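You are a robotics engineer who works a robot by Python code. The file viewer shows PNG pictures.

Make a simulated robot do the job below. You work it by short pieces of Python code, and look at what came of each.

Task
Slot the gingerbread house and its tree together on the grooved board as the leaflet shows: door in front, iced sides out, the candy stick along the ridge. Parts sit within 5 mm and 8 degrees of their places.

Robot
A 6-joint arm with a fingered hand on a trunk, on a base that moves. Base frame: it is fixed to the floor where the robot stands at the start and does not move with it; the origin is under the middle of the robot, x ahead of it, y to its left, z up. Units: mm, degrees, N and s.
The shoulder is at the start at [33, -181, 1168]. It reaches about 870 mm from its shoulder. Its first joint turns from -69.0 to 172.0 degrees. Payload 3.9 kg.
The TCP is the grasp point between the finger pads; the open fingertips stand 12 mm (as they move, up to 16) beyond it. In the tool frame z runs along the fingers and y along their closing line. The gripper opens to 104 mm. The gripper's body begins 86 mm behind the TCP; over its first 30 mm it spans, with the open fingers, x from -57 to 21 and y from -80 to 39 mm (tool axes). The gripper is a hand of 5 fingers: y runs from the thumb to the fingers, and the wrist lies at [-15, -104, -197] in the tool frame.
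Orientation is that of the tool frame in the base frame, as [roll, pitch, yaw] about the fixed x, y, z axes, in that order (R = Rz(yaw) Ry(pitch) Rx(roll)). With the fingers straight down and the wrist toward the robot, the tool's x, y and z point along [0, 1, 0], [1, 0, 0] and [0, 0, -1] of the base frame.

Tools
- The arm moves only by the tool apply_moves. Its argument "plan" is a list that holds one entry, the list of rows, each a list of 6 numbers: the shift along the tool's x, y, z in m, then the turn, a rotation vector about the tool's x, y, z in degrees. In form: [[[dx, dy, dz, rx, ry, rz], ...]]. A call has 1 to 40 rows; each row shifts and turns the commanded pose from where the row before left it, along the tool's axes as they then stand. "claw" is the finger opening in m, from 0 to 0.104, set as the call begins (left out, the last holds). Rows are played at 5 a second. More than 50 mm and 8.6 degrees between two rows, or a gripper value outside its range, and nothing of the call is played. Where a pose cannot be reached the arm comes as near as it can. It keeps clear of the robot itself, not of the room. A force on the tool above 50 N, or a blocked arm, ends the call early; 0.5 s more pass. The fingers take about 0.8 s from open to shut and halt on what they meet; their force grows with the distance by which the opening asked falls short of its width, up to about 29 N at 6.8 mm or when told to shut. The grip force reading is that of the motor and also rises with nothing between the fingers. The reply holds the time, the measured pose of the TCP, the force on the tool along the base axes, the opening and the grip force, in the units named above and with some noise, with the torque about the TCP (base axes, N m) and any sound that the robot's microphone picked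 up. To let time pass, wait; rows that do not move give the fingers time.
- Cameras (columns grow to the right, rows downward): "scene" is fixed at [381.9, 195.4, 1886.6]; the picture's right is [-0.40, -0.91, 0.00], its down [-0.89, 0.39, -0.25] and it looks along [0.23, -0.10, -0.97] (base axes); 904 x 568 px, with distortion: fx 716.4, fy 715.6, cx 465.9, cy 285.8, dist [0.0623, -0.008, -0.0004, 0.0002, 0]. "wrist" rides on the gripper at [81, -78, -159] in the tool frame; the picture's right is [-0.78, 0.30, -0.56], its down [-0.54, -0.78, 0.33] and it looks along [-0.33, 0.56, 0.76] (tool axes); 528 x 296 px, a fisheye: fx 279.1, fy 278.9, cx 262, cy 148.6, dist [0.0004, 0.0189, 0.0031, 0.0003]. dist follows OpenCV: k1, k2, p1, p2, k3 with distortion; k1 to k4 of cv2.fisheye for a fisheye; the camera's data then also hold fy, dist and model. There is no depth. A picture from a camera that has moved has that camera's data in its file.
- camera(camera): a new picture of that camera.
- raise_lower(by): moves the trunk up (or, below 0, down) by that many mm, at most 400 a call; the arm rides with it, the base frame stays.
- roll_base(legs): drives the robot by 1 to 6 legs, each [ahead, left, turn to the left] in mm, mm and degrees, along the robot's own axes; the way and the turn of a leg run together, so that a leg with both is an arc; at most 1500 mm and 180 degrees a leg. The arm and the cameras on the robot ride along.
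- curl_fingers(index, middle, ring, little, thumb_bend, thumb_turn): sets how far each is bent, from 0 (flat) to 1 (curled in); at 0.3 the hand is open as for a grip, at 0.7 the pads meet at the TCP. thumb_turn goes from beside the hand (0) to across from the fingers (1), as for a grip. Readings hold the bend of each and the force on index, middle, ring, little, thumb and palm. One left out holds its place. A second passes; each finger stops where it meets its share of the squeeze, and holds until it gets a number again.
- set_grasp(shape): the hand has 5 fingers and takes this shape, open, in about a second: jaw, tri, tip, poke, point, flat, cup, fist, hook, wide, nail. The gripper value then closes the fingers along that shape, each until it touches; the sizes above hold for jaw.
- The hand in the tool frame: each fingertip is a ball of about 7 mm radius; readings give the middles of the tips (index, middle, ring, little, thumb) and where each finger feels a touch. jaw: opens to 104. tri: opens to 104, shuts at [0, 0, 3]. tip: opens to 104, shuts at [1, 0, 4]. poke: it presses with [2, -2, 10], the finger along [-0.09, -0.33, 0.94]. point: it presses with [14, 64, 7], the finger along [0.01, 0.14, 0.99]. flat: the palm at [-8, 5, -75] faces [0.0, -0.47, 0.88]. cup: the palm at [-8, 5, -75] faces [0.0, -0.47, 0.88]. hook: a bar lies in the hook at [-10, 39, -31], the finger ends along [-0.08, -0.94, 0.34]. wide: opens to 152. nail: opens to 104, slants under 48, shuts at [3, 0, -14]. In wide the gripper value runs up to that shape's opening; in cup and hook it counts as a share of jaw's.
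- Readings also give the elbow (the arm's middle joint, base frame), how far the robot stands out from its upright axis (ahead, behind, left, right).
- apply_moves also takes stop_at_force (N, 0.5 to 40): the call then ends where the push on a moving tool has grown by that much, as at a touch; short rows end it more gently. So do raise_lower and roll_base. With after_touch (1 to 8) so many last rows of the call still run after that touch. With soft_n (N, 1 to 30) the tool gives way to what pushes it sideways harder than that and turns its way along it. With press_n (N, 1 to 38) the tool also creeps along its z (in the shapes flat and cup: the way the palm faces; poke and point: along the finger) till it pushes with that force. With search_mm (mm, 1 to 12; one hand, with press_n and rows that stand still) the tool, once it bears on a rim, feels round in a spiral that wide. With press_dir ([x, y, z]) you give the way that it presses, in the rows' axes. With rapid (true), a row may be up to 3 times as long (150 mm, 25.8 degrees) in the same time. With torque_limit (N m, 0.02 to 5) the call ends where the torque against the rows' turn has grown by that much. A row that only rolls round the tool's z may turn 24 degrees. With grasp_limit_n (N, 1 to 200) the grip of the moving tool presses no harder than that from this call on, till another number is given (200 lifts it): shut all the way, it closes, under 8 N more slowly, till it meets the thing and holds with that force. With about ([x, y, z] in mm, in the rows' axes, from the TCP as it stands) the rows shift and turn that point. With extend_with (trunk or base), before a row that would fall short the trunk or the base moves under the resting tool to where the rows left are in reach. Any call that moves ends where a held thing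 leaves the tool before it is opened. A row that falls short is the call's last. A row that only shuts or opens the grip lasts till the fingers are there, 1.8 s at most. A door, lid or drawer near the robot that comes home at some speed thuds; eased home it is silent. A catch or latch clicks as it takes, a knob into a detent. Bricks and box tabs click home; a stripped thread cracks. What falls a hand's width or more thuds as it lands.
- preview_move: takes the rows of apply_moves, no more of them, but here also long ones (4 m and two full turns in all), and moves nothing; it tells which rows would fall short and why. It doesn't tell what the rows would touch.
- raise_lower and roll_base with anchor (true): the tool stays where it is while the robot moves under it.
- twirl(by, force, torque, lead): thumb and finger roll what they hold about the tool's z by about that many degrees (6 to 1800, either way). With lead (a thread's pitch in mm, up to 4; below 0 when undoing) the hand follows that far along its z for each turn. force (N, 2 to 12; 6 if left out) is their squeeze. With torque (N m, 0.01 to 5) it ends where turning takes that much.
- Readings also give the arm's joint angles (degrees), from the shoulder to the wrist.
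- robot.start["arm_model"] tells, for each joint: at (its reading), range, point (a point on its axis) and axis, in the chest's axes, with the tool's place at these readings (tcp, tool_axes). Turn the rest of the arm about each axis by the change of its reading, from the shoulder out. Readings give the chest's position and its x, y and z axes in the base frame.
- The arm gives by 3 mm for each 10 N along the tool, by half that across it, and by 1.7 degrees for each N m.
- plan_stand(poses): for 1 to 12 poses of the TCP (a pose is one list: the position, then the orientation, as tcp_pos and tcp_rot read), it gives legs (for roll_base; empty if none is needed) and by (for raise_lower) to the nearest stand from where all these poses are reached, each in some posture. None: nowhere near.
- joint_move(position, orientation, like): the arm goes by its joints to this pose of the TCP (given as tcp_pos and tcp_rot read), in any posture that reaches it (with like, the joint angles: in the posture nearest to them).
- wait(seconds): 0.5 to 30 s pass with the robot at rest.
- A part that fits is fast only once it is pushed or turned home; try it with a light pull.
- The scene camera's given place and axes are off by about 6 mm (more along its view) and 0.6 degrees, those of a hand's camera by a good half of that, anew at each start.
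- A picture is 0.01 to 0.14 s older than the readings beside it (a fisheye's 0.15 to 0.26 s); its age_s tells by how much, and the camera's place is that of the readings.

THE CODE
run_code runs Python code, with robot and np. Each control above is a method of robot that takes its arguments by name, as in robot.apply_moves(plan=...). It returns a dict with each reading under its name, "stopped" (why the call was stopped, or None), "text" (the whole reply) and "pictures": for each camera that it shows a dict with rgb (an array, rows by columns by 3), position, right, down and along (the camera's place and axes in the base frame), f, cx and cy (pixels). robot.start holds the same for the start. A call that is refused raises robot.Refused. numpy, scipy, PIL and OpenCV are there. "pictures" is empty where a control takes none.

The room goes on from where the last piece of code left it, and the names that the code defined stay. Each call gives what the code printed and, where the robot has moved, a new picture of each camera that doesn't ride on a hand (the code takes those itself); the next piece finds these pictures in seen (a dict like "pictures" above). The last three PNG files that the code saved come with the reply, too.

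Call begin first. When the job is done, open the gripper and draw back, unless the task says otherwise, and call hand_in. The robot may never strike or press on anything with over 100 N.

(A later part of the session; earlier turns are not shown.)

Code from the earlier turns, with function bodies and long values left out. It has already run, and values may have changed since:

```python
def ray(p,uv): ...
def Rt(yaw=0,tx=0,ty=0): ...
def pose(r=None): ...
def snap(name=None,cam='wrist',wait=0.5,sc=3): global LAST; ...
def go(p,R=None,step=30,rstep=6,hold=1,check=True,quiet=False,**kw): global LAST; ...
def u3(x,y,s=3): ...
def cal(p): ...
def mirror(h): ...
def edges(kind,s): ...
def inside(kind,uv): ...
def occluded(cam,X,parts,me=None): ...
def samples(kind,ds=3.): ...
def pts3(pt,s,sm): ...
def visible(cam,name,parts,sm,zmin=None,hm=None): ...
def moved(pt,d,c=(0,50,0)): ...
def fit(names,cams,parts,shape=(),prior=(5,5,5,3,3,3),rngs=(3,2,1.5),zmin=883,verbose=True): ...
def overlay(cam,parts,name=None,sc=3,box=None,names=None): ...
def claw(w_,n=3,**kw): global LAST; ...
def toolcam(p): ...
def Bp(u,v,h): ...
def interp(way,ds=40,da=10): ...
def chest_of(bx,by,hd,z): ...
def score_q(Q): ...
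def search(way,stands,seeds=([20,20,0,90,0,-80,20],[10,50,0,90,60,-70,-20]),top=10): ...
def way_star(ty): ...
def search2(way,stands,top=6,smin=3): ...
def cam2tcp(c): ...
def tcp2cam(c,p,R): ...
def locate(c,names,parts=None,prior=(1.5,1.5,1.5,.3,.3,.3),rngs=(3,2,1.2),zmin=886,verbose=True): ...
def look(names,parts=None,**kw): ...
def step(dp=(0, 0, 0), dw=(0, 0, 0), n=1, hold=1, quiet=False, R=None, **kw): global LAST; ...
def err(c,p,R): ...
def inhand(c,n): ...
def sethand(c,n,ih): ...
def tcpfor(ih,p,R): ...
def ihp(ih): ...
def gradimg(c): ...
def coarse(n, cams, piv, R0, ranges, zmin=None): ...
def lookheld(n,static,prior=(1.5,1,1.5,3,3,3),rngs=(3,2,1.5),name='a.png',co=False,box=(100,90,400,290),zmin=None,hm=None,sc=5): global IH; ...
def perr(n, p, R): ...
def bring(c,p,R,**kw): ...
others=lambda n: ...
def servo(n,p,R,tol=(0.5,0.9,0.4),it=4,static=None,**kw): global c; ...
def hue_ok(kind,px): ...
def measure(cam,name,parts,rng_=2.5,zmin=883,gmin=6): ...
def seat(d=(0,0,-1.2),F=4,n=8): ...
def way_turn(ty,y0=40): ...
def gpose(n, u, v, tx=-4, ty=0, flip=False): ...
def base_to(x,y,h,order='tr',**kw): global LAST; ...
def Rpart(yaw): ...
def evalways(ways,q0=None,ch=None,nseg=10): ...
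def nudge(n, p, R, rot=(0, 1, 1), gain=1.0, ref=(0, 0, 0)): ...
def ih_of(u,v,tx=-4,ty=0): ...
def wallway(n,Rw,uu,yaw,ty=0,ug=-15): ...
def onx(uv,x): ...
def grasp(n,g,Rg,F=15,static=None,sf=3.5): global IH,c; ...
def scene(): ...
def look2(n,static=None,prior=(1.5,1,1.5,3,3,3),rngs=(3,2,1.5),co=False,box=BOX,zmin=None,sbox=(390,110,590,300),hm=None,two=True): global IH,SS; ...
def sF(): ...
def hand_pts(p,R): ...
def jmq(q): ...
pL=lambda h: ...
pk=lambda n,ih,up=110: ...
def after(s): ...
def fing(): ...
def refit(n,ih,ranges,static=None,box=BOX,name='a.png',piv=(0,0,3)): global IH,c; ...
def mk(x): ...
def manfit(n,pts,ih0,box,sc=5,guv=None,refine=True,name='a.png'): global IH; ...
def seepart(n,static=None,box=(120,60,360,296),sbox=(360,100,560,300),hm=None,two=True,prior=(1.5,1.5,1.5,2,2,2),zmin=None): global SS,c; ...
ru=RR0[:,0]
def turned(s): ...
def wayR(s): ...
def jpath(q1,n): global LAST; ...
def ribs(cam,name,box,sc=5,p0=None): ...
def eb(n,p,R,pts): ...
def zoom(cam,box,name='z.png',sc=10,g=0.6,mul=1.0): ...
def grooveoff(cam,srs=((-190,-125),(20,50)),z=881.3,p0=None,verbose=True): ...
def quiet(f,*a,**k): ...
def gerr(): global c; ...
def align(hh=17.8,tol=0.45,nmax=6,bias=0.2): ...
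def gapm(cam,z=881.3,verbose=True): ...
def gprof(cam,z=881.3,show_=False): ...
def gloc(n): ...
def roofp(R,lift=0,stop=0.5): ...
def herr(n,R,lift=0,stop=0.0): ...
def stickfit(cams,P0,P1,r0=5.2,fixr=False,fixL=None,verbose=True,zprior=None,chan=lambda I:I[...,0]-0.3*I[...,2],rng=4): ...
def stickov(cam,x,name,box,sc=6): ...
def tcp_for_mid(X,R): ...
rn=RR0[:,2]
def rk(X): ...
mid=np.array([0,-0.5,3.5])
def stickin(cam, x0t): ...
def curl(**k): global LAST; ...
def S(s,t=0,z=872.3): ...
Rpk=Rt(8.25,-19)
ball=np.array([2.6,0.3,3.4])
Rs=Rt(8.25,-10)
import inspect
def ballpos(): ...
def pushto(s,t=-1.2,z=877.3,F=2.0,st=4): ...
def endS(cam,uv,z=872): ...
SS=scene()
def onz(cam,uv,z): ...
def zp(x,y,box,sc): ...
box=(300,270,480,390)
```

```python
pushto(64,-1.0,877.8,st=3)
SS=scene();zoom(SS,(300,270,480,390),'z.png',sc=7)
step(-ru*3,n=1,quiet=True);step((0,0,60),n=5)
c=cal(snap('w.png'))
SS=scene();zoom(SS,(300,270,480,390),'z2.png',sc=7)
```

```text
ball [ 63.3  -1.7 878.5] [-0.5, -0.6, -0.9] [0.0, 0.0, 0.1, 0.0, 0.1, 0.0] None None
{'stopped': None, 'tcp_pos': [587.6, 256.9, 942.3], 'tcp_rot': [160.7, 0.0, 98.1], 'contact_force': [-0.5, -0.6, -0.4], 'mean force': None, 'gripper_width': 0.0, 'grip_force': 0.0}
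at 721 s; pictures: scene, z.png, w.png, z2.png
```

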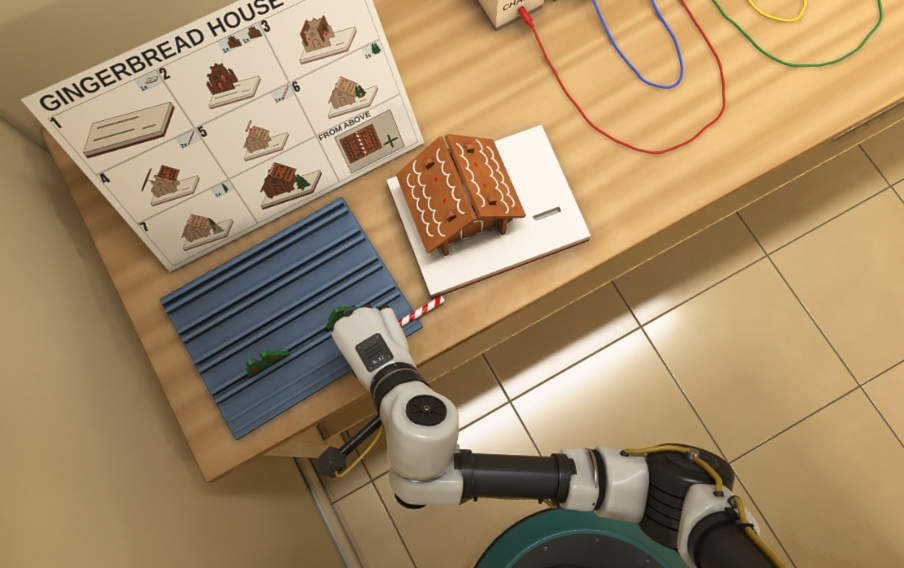

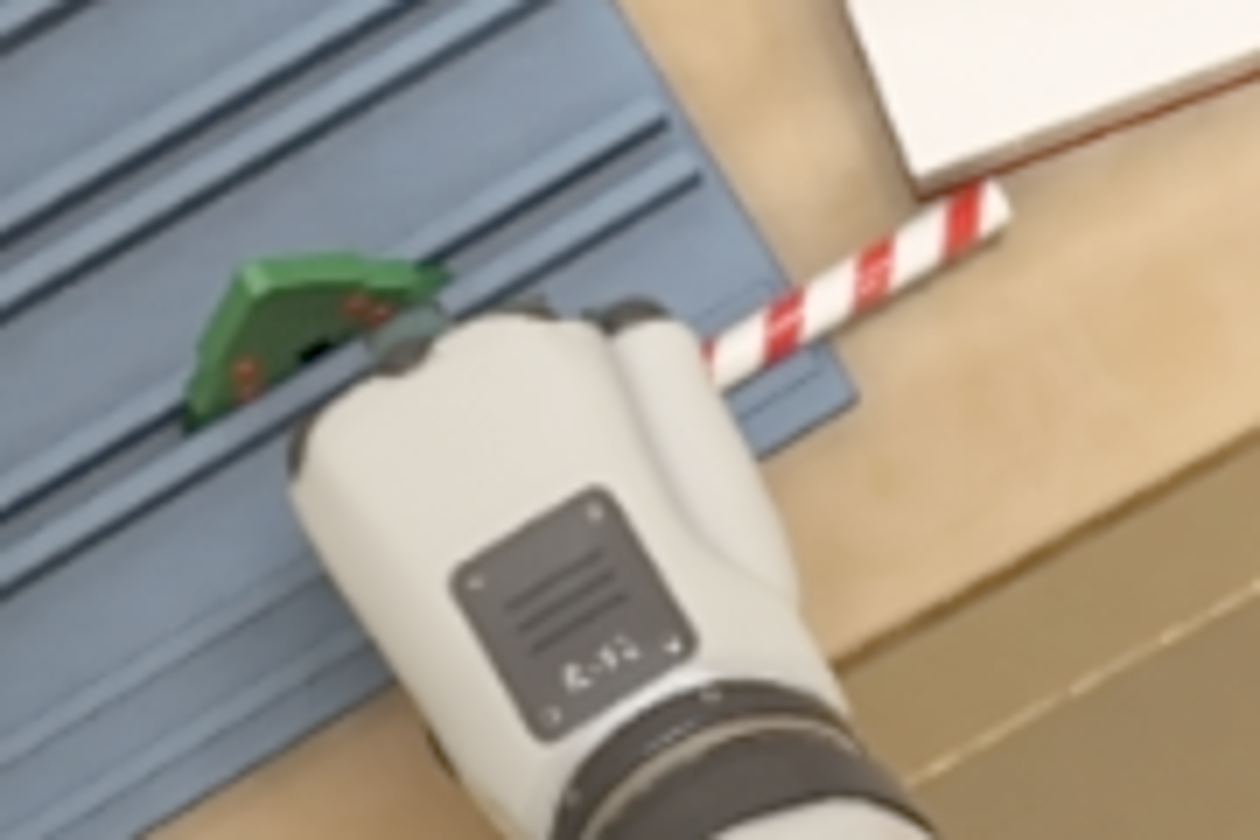

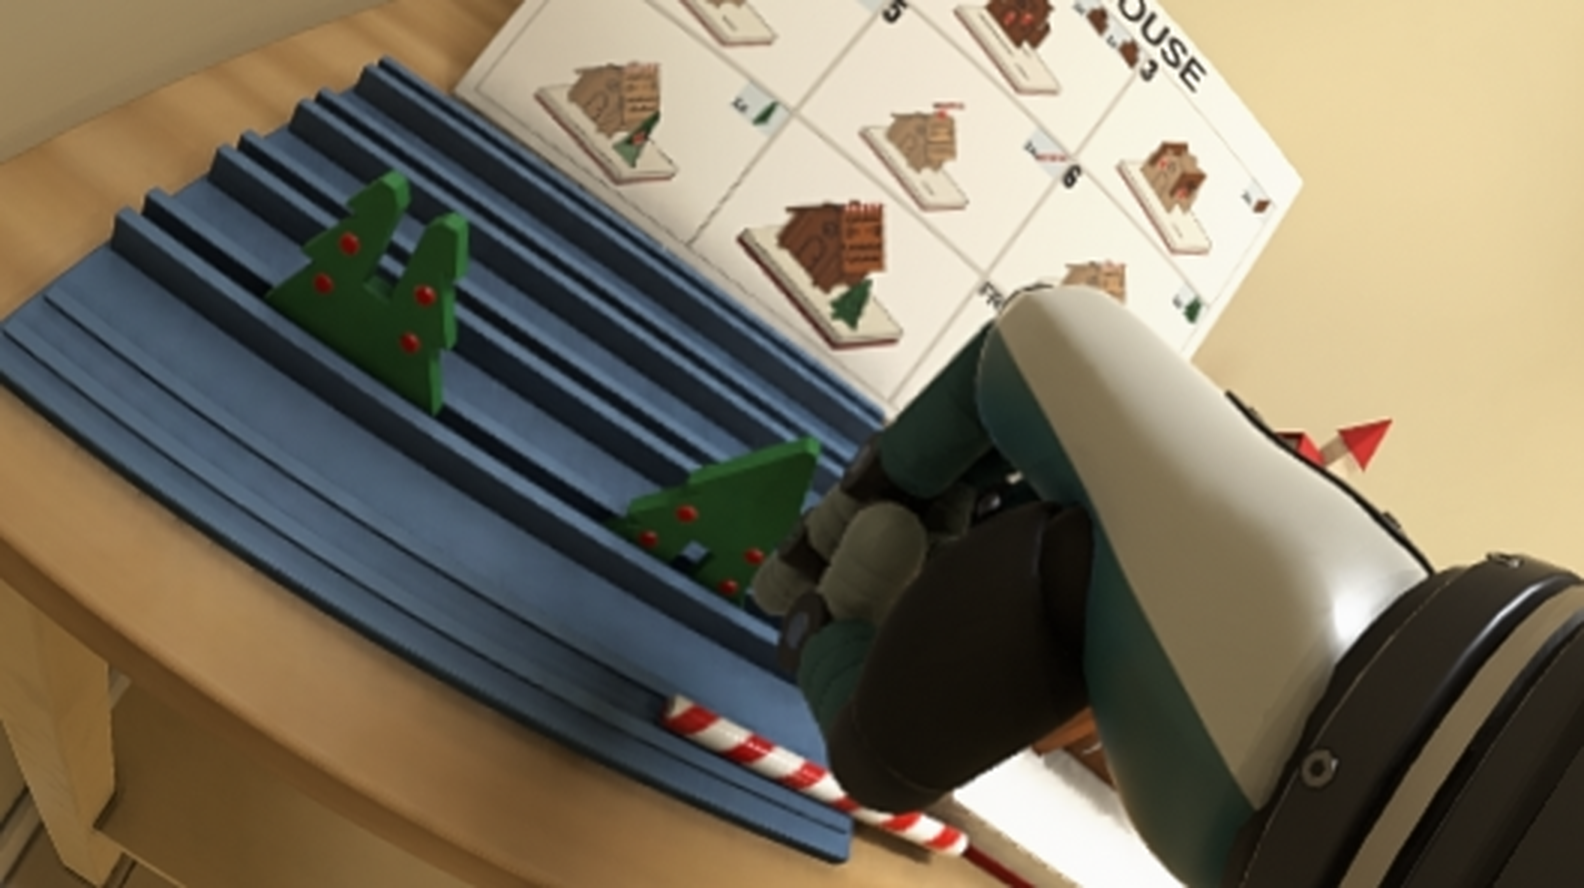

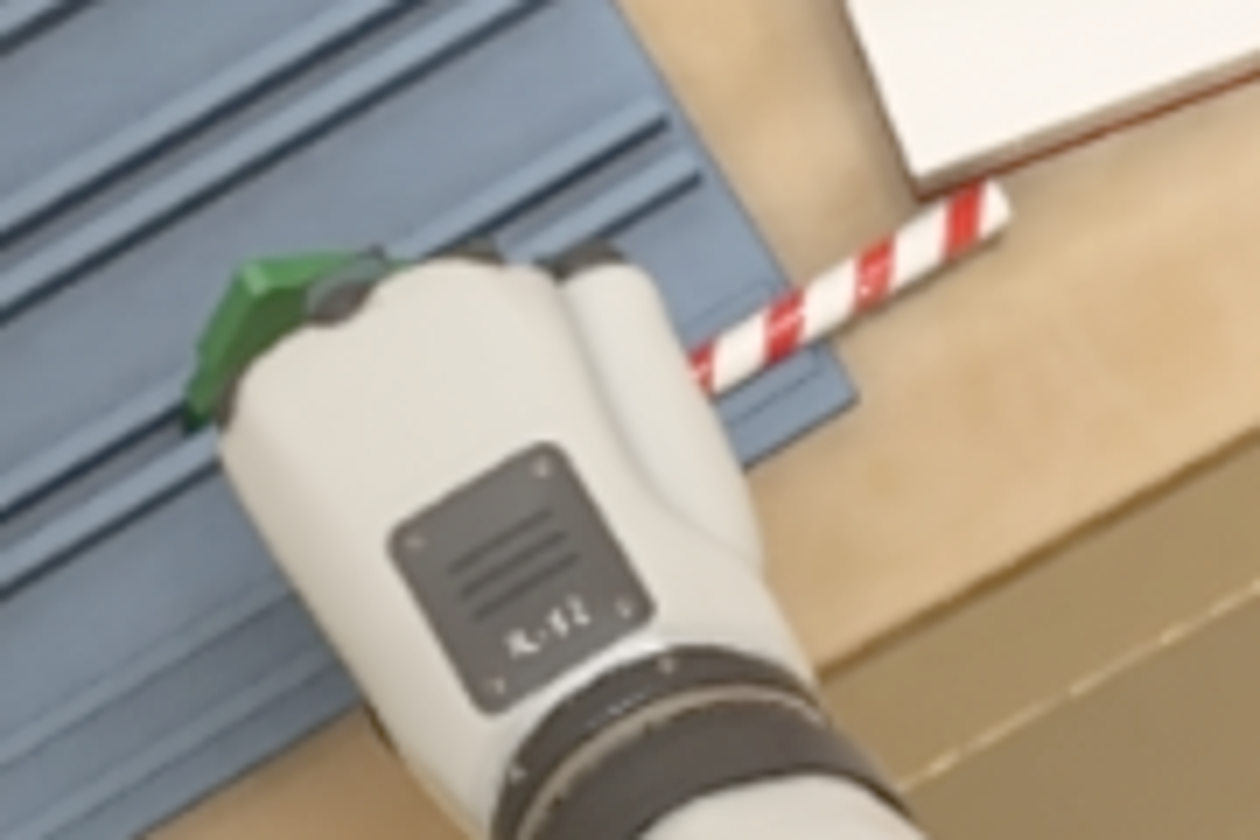

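```python
print('end',rk(onz(SS,zp(1003,196,box,7),872)))
go(S(90,-30,1000),Rs)
LAST=robot.set_grasp(shape='tri')
claw(17,n=5)
go(S(110,-5,930),Rs,step=20)
c=cal(snap('w.png'));SS=scene()
x=stickfit([c],S(72.5,-2,872),S(195.5,-2,872),r0=4.8,fixr=True,zprior=872.0);print(rk(x[:3]),rk(x[3:6]))
stickov(c,x,'ov.png',(200,170,400,296),sc=7)
```

```text
end [196.1   1.7 872. ]
{'clock': 722.3, 'stopped': None, 'tcp_pos': [564.3, 224.4, 999.6], 'tcp_rot': [170.1, 0.2, 98.6], 'contact_force': [-0.9, 0.2, 0.3], 'gripper_width': 0.0, 'grip_force': 0.1, 'joint angles': [-1.5, 40.5, 0.0, 114.4, -0.4, -86.4, 62.7]}
w 15.9 F 0.1 [0.1, 0.0, 0.0, 0.0, 0.1, 0.1] [[7.6, 15.3, 3.8], [-8.5, 14.3, 4.4], [-24.9, -6.2, -55.0], [-36.3, -8.4, -62.2], [0.0, -16.2, 2.3]] [0.2, 0.7, 0.0] None
{'clock': 727.5, 'stopped': None, 'tcp_pos': [591.7, 209.8, 929.8], 'tcp_rot': [170.0, 0.0, 98.1], 'contact_force': [0.7, -0.5, 0.4], 'gripper_width': 15.9, 'grip_force': 0.1, 'joint angles': [-4.8, 38.5, 0.0, 102.8, -3.5, -72.5, 65.2]}
stick [591.49 247.7  872.  ] [607.02 125.67 872.  ] r 4.81 n [53] med 0.20
[ 72.5  -1.  872. ] [195.5   1.1 872. ]
at 728 s; pictures: scene, w.png, ov.png
```

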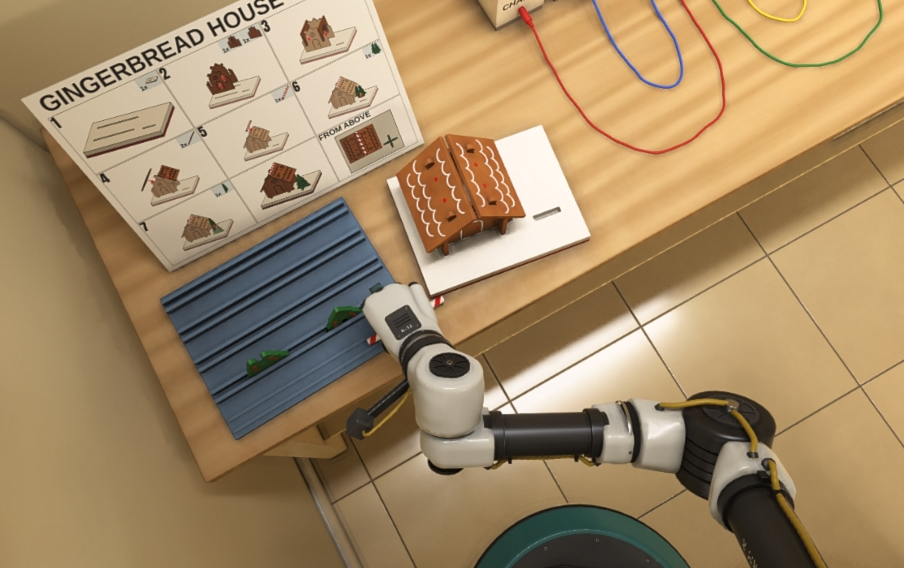

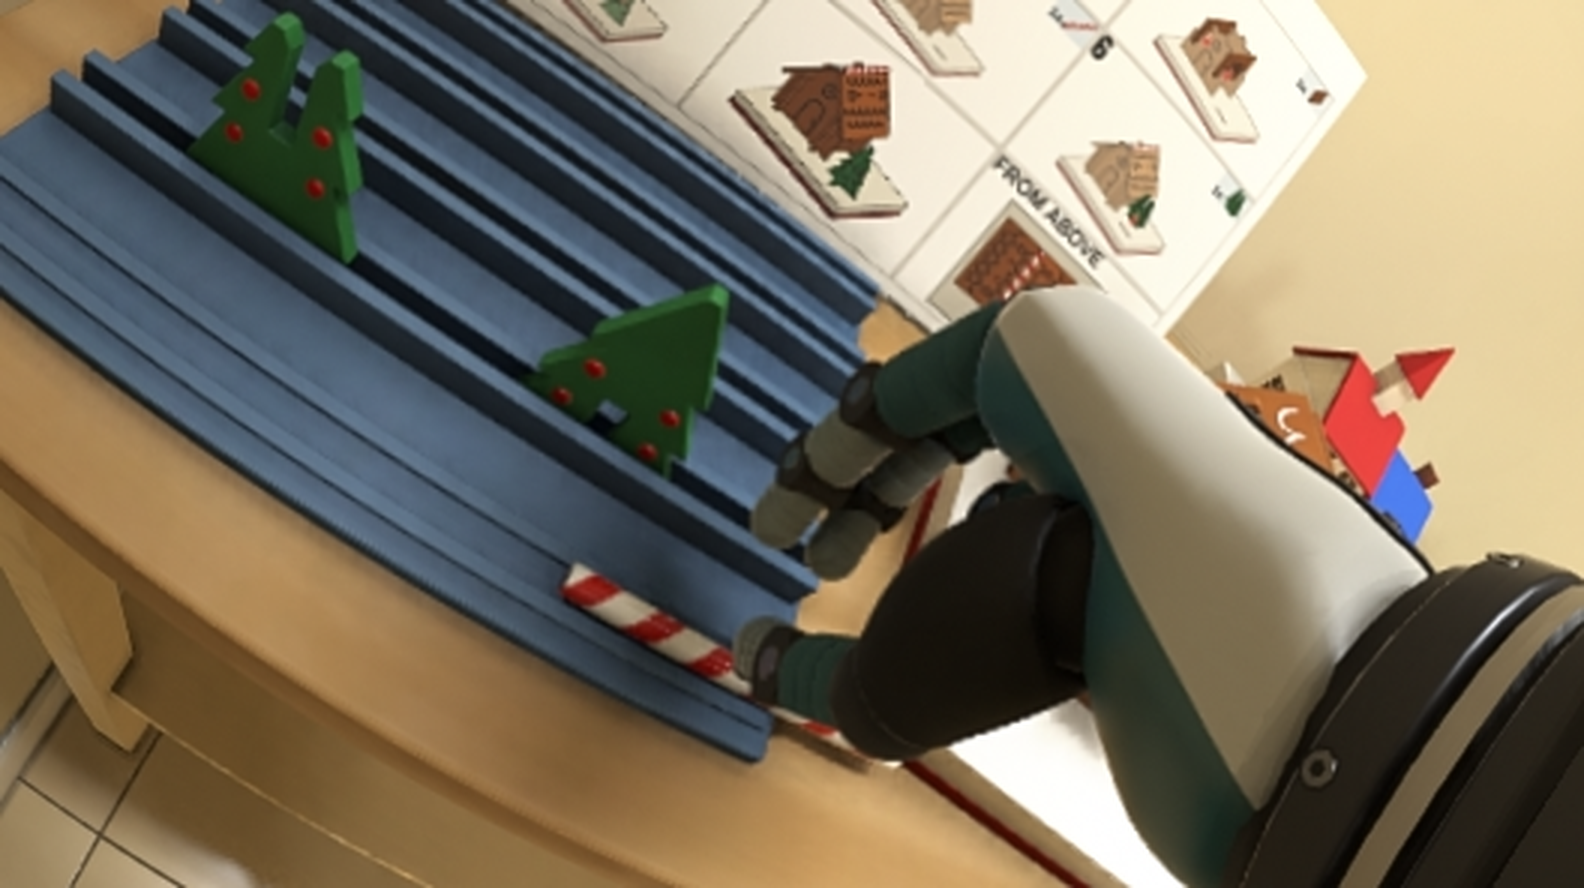

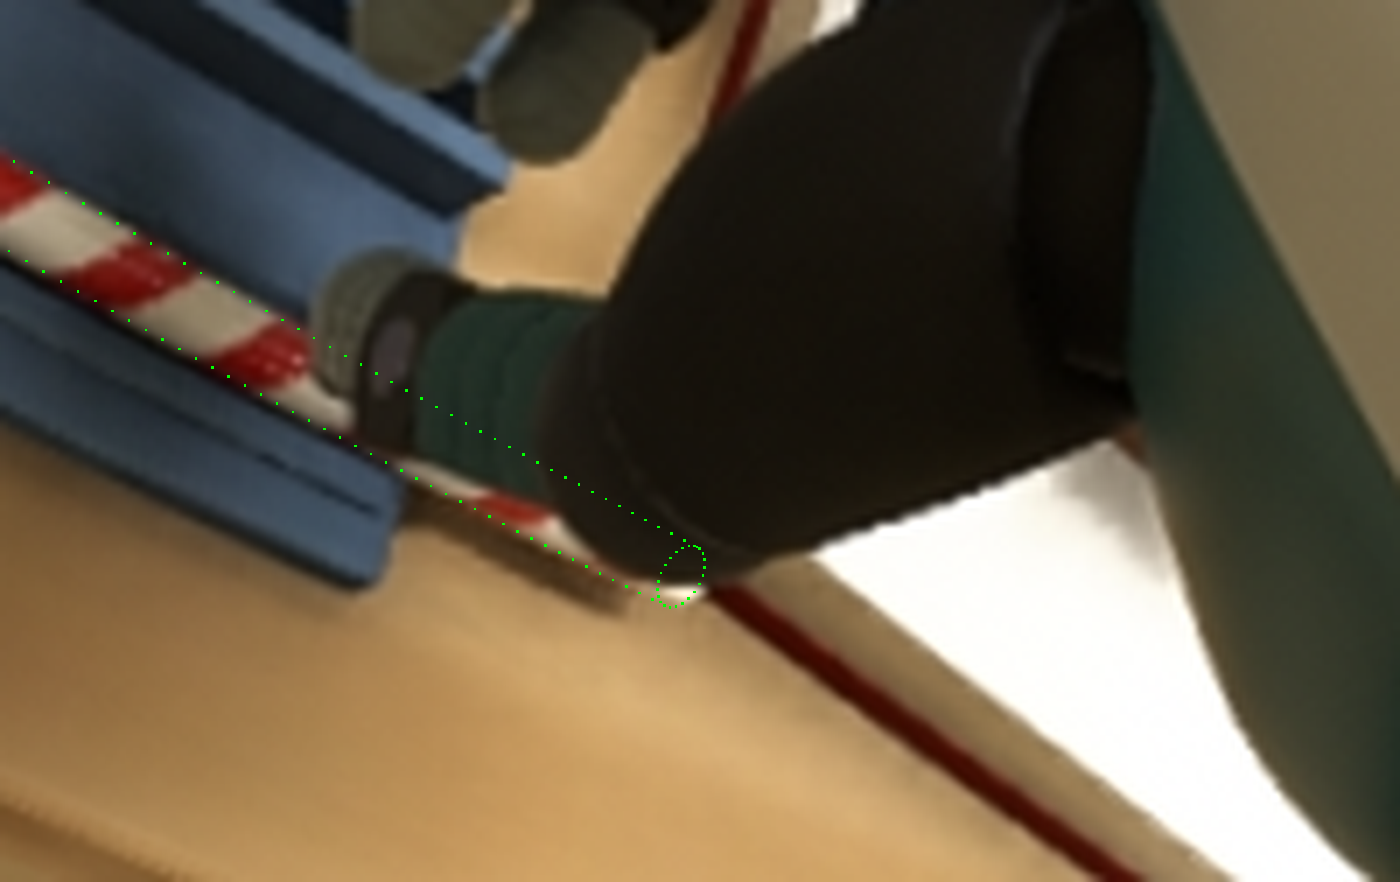

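```python
STK=x.copy()
Rs=Rt(7.6,-10)
def midpos():
    p,R=pose();return rk(p+R@mid)
go(tcp_for_mid(S(161.5,-0.5,925),Rs),Rs,step=15,quiet=True);print(midpos())
go(tcp_for_mid(S(161.5,-0.5,893),Rs),Rs,step=6,stop_at_force=2,quiet=True);print(midpos(),LAST['stopped']);fing()
c=cal(snap('w.png'));SS=scene();zoom(SS,(340,230,520,350),'z.png',sc=7)
print(midpos())
```

```text
[160.    0.8 924.7]
[163.    1.5 891.7] None
[[7.6, 15.3, 3.8], [-8.5, 14.3, 4.4], [-24.9, -6.2, -55.0], [-36.3, -8.4, -62.2], [0.0, -16.2, 2.3]] [0.0, 0.1, 0.1, 0.1, 0.0, 0.0] None 0.1
[163.1   1.5 891.7]
at 732 s; pictures: scene, w.png, z.png
```

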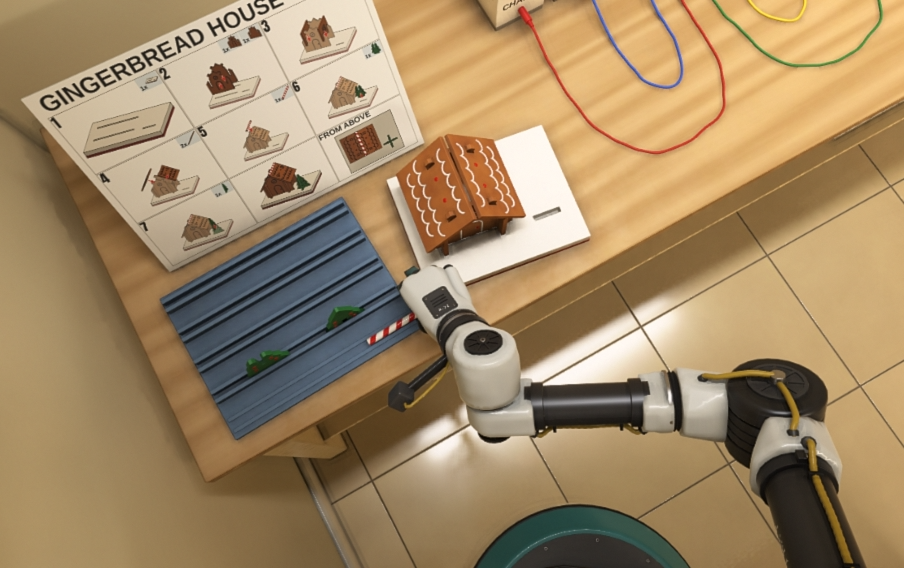

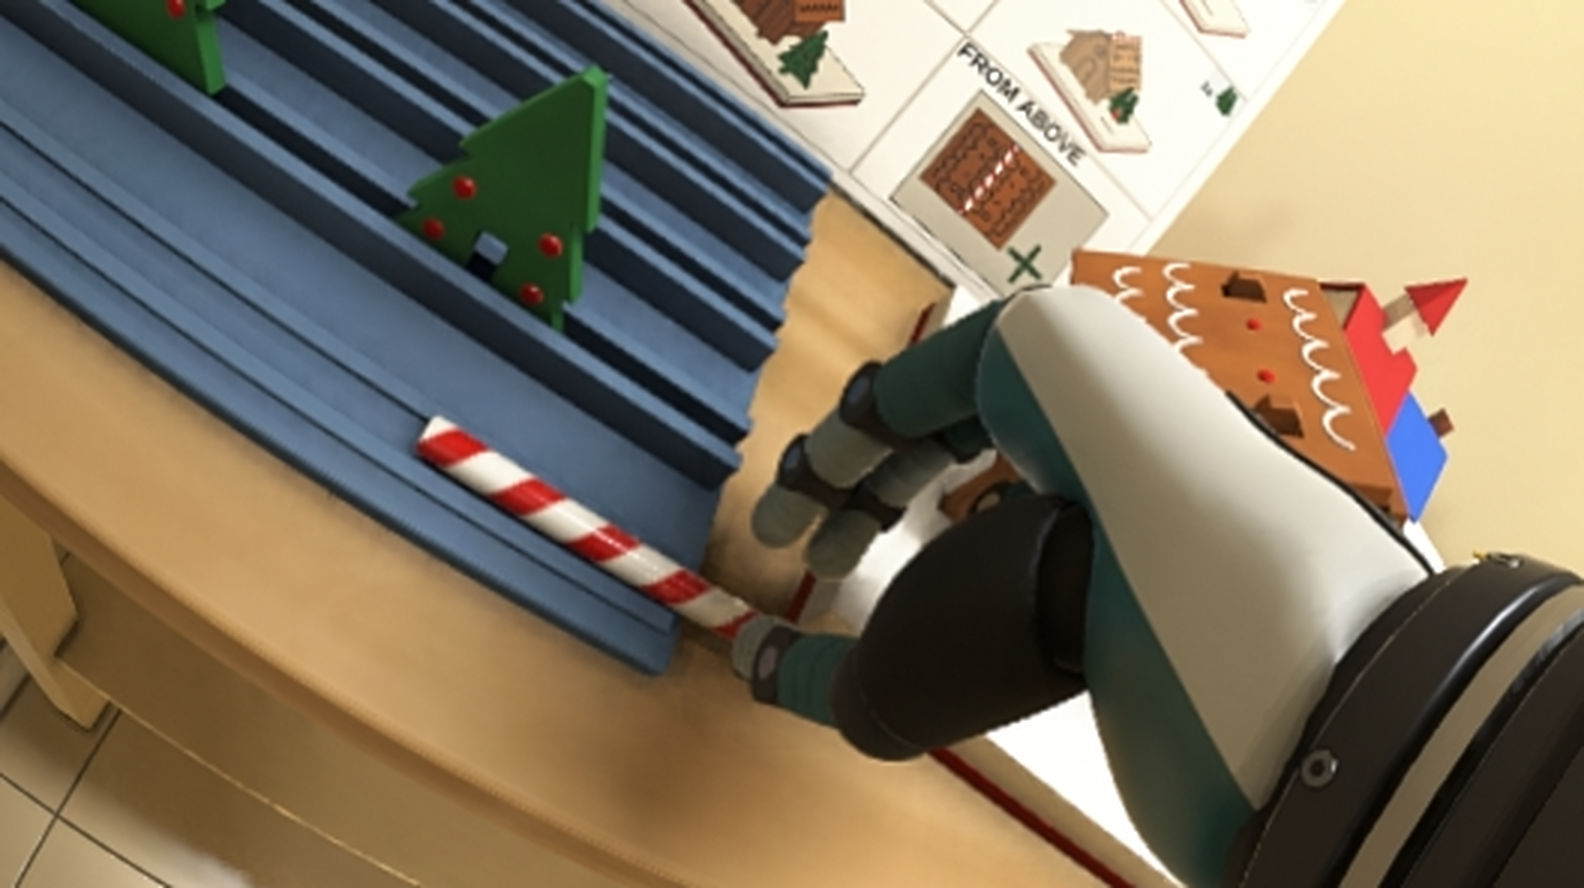

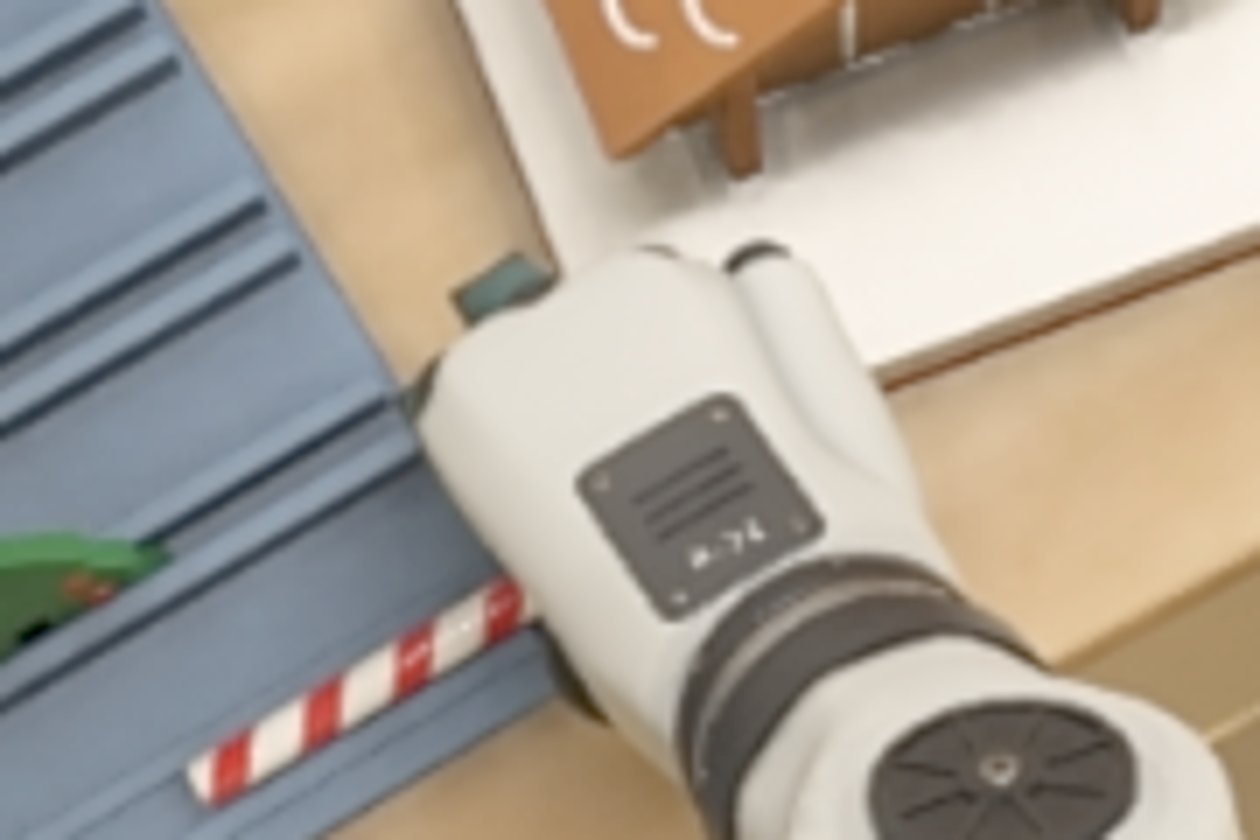

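```python
x=stickfit([c],STK[:3],STK[3:6],r0=4.8,fixr=True,zprior=872.0);print(rk(x[:3]),rk(x[3:6]))
x2=stickfit([c,SS],STK[:3],STK[3:6],r0=4.8,fixr=True);print(rk(x2[:3]),rk(x2[3:6]))
tt=-np.interp(161.5,[rk(x[:3])[0],rk(x[3:6])[0]],[rk(x[:3])[1],rk(x[3:6])[1]]);print(tt)
go(tcp_for_mid(S(161.5,tt,884),Rs),Rs,step=3,stop_at_force=1.5,quiet=True);print(midpos(),LAST['stopped']);fing()
go(tcp_for_mid(S(161.5,tt,877.5),Rs),Rs,step=2,stop_at_force=1.5,quiet=True);print(midpos(),LAST['stopped']);fing()
c=cal(snap('w.png'));print(midpos())
```

```text
stick [588.11 247.27 872.  ] [604.89 125.4  872.  ] r 4.80 n [60] med 0.19
[ 72.4   2.5 872. ] [195.5   3.2 872. ]
stick [590.63 247.59 868.04] [606.78 125.64 869.25] r 4.81 n [60, 51] med 0.21
[ 72.5  -0.1 868. ] [195.5   1.3 869.3]
-3.0066612510154345
[159.6   2.1 885.4] None
[[7.6, 15.3, 3.8], [-8.5, 14.3, 4.4], [-24.9, -6.2, -55.0], [-36.3, -8.4, -62.2], [0.0, -16.2, 2.3]] [0.0, 0.1, 0.0, 0.0, 0.1, 0.0] None 0.2
[160.4   2.8 877.5] None
[[7.6, 15.3, 3.8], [-8.5, 14.3, 4.4], [-24.9, -6.2, -55.0], [-36.3, -8.4, -62.2], [0.0, -16.2, 2.3]] [0.0, 0.1, 0.0, 0.0, 0.1, 0.0] None 0.0
[160.4   2.8 877.6]
at 735 s; pictures: scene, w.png
```

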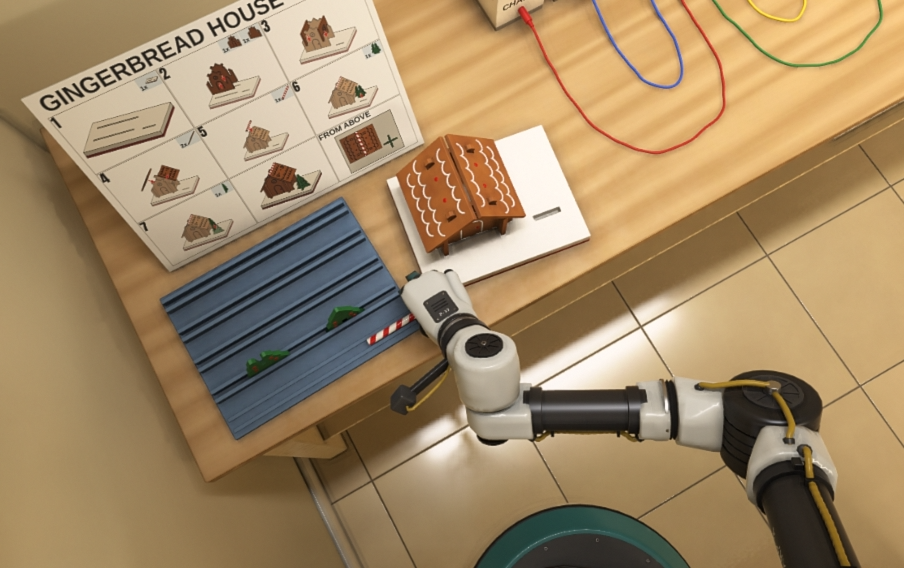

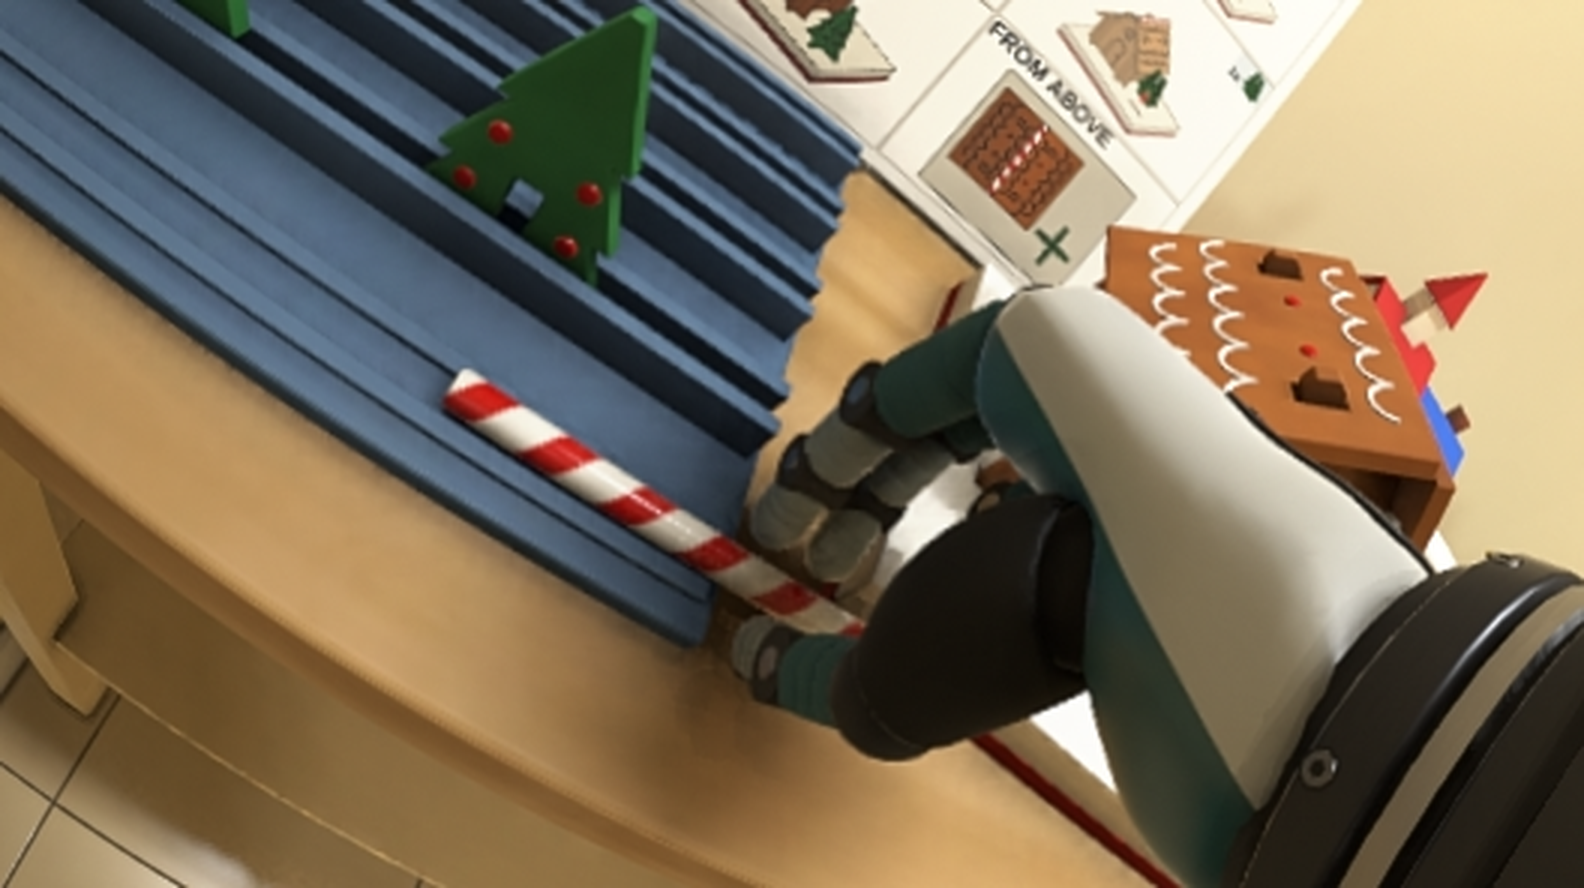

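```python
x=stickfit([c],STK[:3],STK[3:6],r0=4.8,fixr=True,zprior=872.0);print(rk(x[:3]),rk(x[3:6]))
r=step(np.array([0,0,-11.])+ru*1.0-rn*1.0,n=14,stop_at_force=1.5);print(midpos());fing()
T=[]
for i in range(4):
    LAST=robot.wait(seconds=0.5);print(LAST['mean force'],LAST['finger forces'],LAST.get('touch'),midpos())
c=cal(snap('w.png'))
x=stickfit([c],STK[:3],STK[3:6],r0=4.8,fixr=True,zprior=872.0);print(rk(x[:3]),rk(x[3:6]))
```

```text
stick [590.2  247.54 872.  ] [606.75 125.63 872.01] r 4.82 n [75] med 0.19
[ 72.5   0.3 872. ] [195.5   1.3 872. ]
{'stopped': "stopped in row 10: the force on the tool changed by as much as was asked; the commanded pose now lies on the row's line, as far along as the tool got", 'tcp_pos': [600.7, 156.5, 875.4], 'tcp_rot': [170.2, 0.1, 98.0], 'contact_force': [-0.1, 0.0, -0.4], 'mean force': None, 'gripper_width': 15.9, 'grip_force': 0.1}
[164.1   2.8 871.9]
[[7.6, 15.3, 3.8], [-8.5, 14.3, 4.4], [-24.9, -6.2, -55.0], [-36.3, -8.4, -62.2], [0.0, -16.2, 2.3]] [0.1, 0.0, 0.1, 0.0, 0.2, 0.0] None 0.1
[-0.05, 0.0, 0.81] [0.0, 0.0, 0.0, 0.0, 0.5, 0.0] [None, None, None, None, [4.0, -19.4, 11.9]] [164.1   2.9 871.9]
[0.25, 0.08, 0.59] [0.1, 0.0, 0.0, 0.0, 0.3, 0.1] [None, None, None, None, [4.2, -19.5, 11.6]] [164.1   2.8 871.8]
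[0.23, -0.15, 0.5] [0.1, 0.1, 0.0, 0.1, 0.5, 0.0] [None, None, None, None, [4.3, -19.4, 12.1]] [164.1   2.8 871.9]
[0.1, -0.16, 0.52] [0.1, 0.0, 0.0, 0.1, 0.5, 0.0] [None, None, None, None, [4.7, -19.9, 12.3]] [164.1   2.9 871.8]
stick [589.42 247.43 872.  ] [605.6  125.49 872.01] r 4.82 n [73] med 0.20
[ 72.5   1.1 872. ] [195.5   2.5 872. ]
at 740 s; pictures: scene, w.png
```

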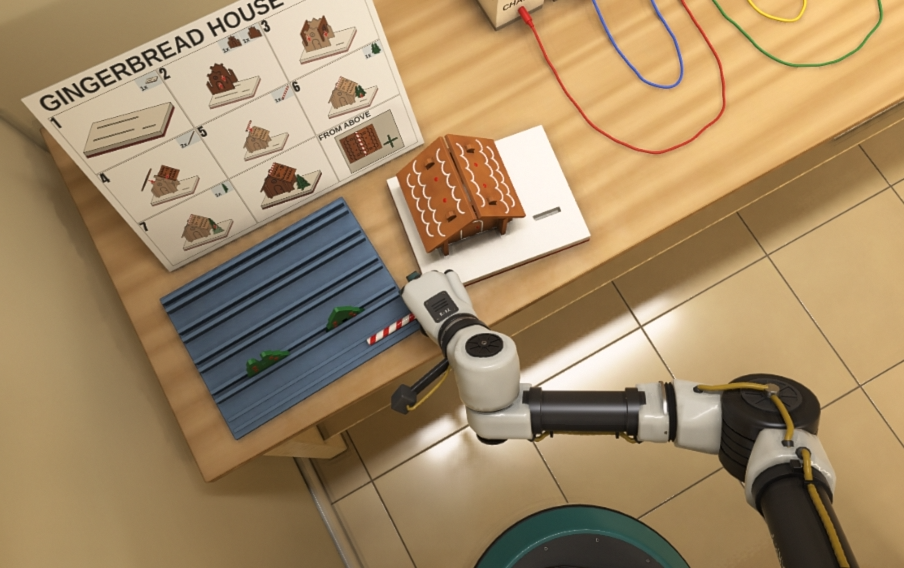

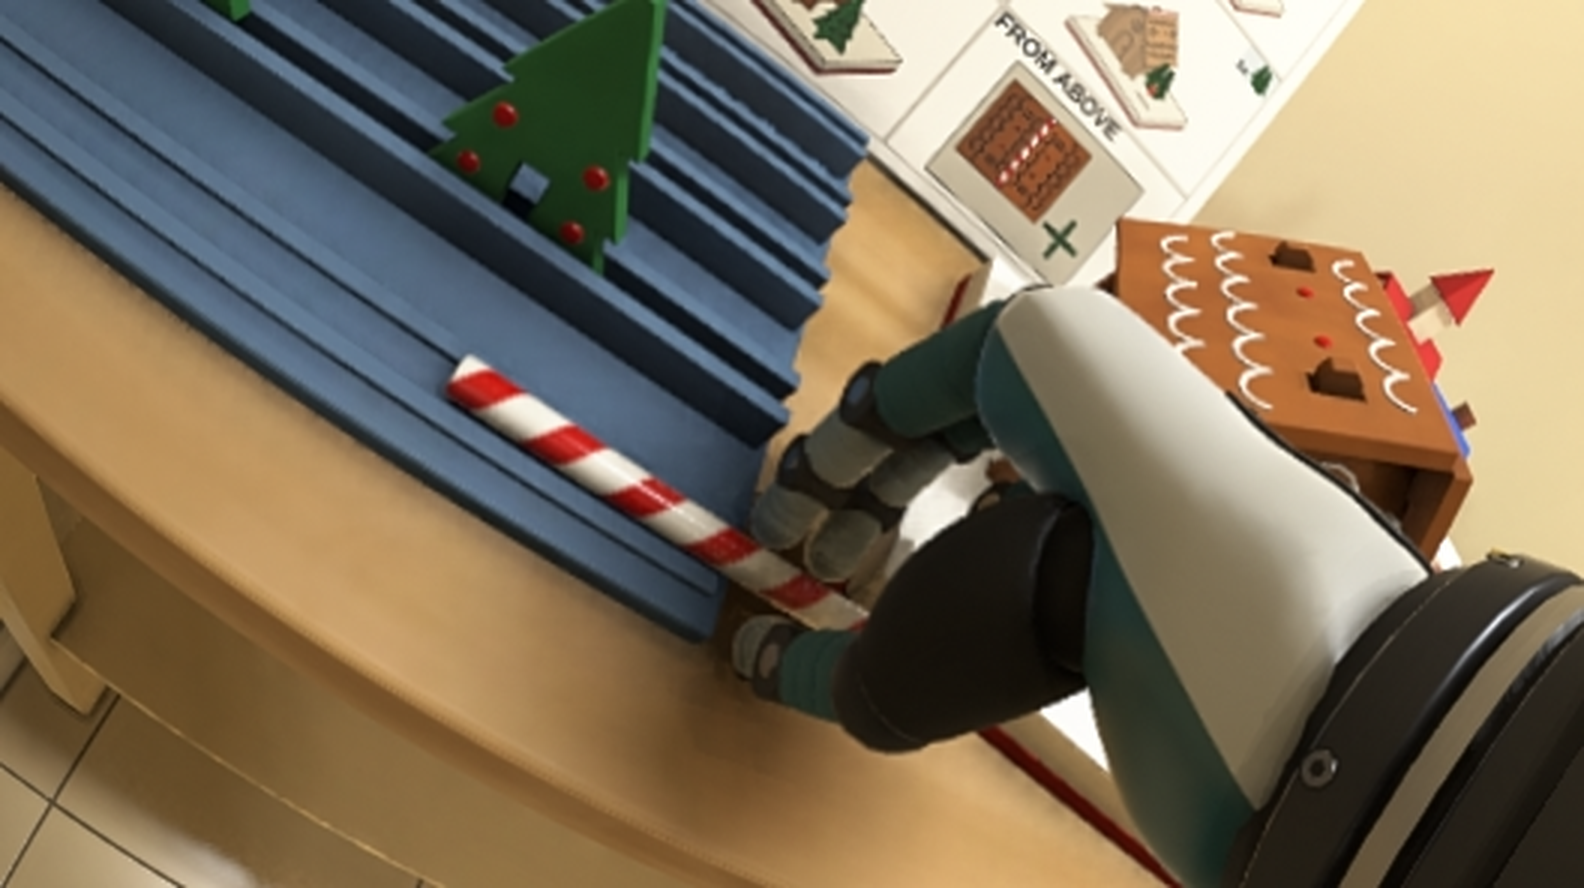

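```python
claw(0,n=6,grasp_limit_n=6)
for i in range(3):
    LAST=robot.wait(seconds=0.5);print(LAST['mean force'],LAST['gripper_width'],LAST['grip_force'],LAST['finger forces'],LAST.get('touch'),midpos())
fing()
c=cal(snap('w.png'))
x=stickfit([c],STK[:3],STK[3:6],r0=4.8,fixr=True,zprior=871.5);print(rk(x[:3]),rk(x[3:6]))
```

```text
w 3.0 F 4.3 [4.0, 2.5, 0.1, 0.1, 5.2, 0.1] [[9.6, 9.2, 4.7], [-8.1, 10.5, 4.0], [-25.3, -5.6, -62.8], [-36.5, -5.9, -67.2], [-0.1, -11.2, 4.1]] [0.1, -0.9, 1.5] None
[0.04, -1.14, 0.22] 3.0 4.3 [4.0, 2.5, 0.0, 0.1, 5.2, 0.1] [[10.2, 6.9, 4.4], [-7.6, 5.2, 3.3], None, None, [1.2, -4.8, 3.6]] [164.4   3.  871.8]
[0.24, -1.5, 0.15] 3.0 4.4 [4.0, 2.5, 0.1, 0.0, 5.1, 0.0] [[10.1, 6.5, 4.8], [-7.8, 5.1, 3.2], None, None, [0.1, -5.1, 3.3]] [164.4   3.  871.8]
[0.24, -0.74, 0.22] 3.0 4.7 [3.9, 2.5, 0.0, 0.1, 5.1, 0.0] [[10.4, 6.8, 5.2], [-8.2, 4.7, 3.6], None, None, [0.2, -5.0, 4.0]] [164.4   3.  871.8]
[[9.6, 9.2, 4.7], [-8.1, 10.5, 4.0], [-25.3, -5.6, -62.8], [-37.7, -5.9, -69.4], [-0.1, -11.2, 4.1]] [3.9, 2.5, 0.0, 0.1, 5.1, 0.0] [[10.4, 6.8, 5.2], [-8.2, 4.7, 3.6], None, None, [0.2, -5.0, 4.0]] 4.7
stick [589.11 247.4  871.49] [606.46 125.6  871.5 ] r 4.76 n [59] med 0.21
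[ 72.5   1.4 871.5] [195.5   1.6 871.5]
at 744 s; pictures: scene, w.png
```

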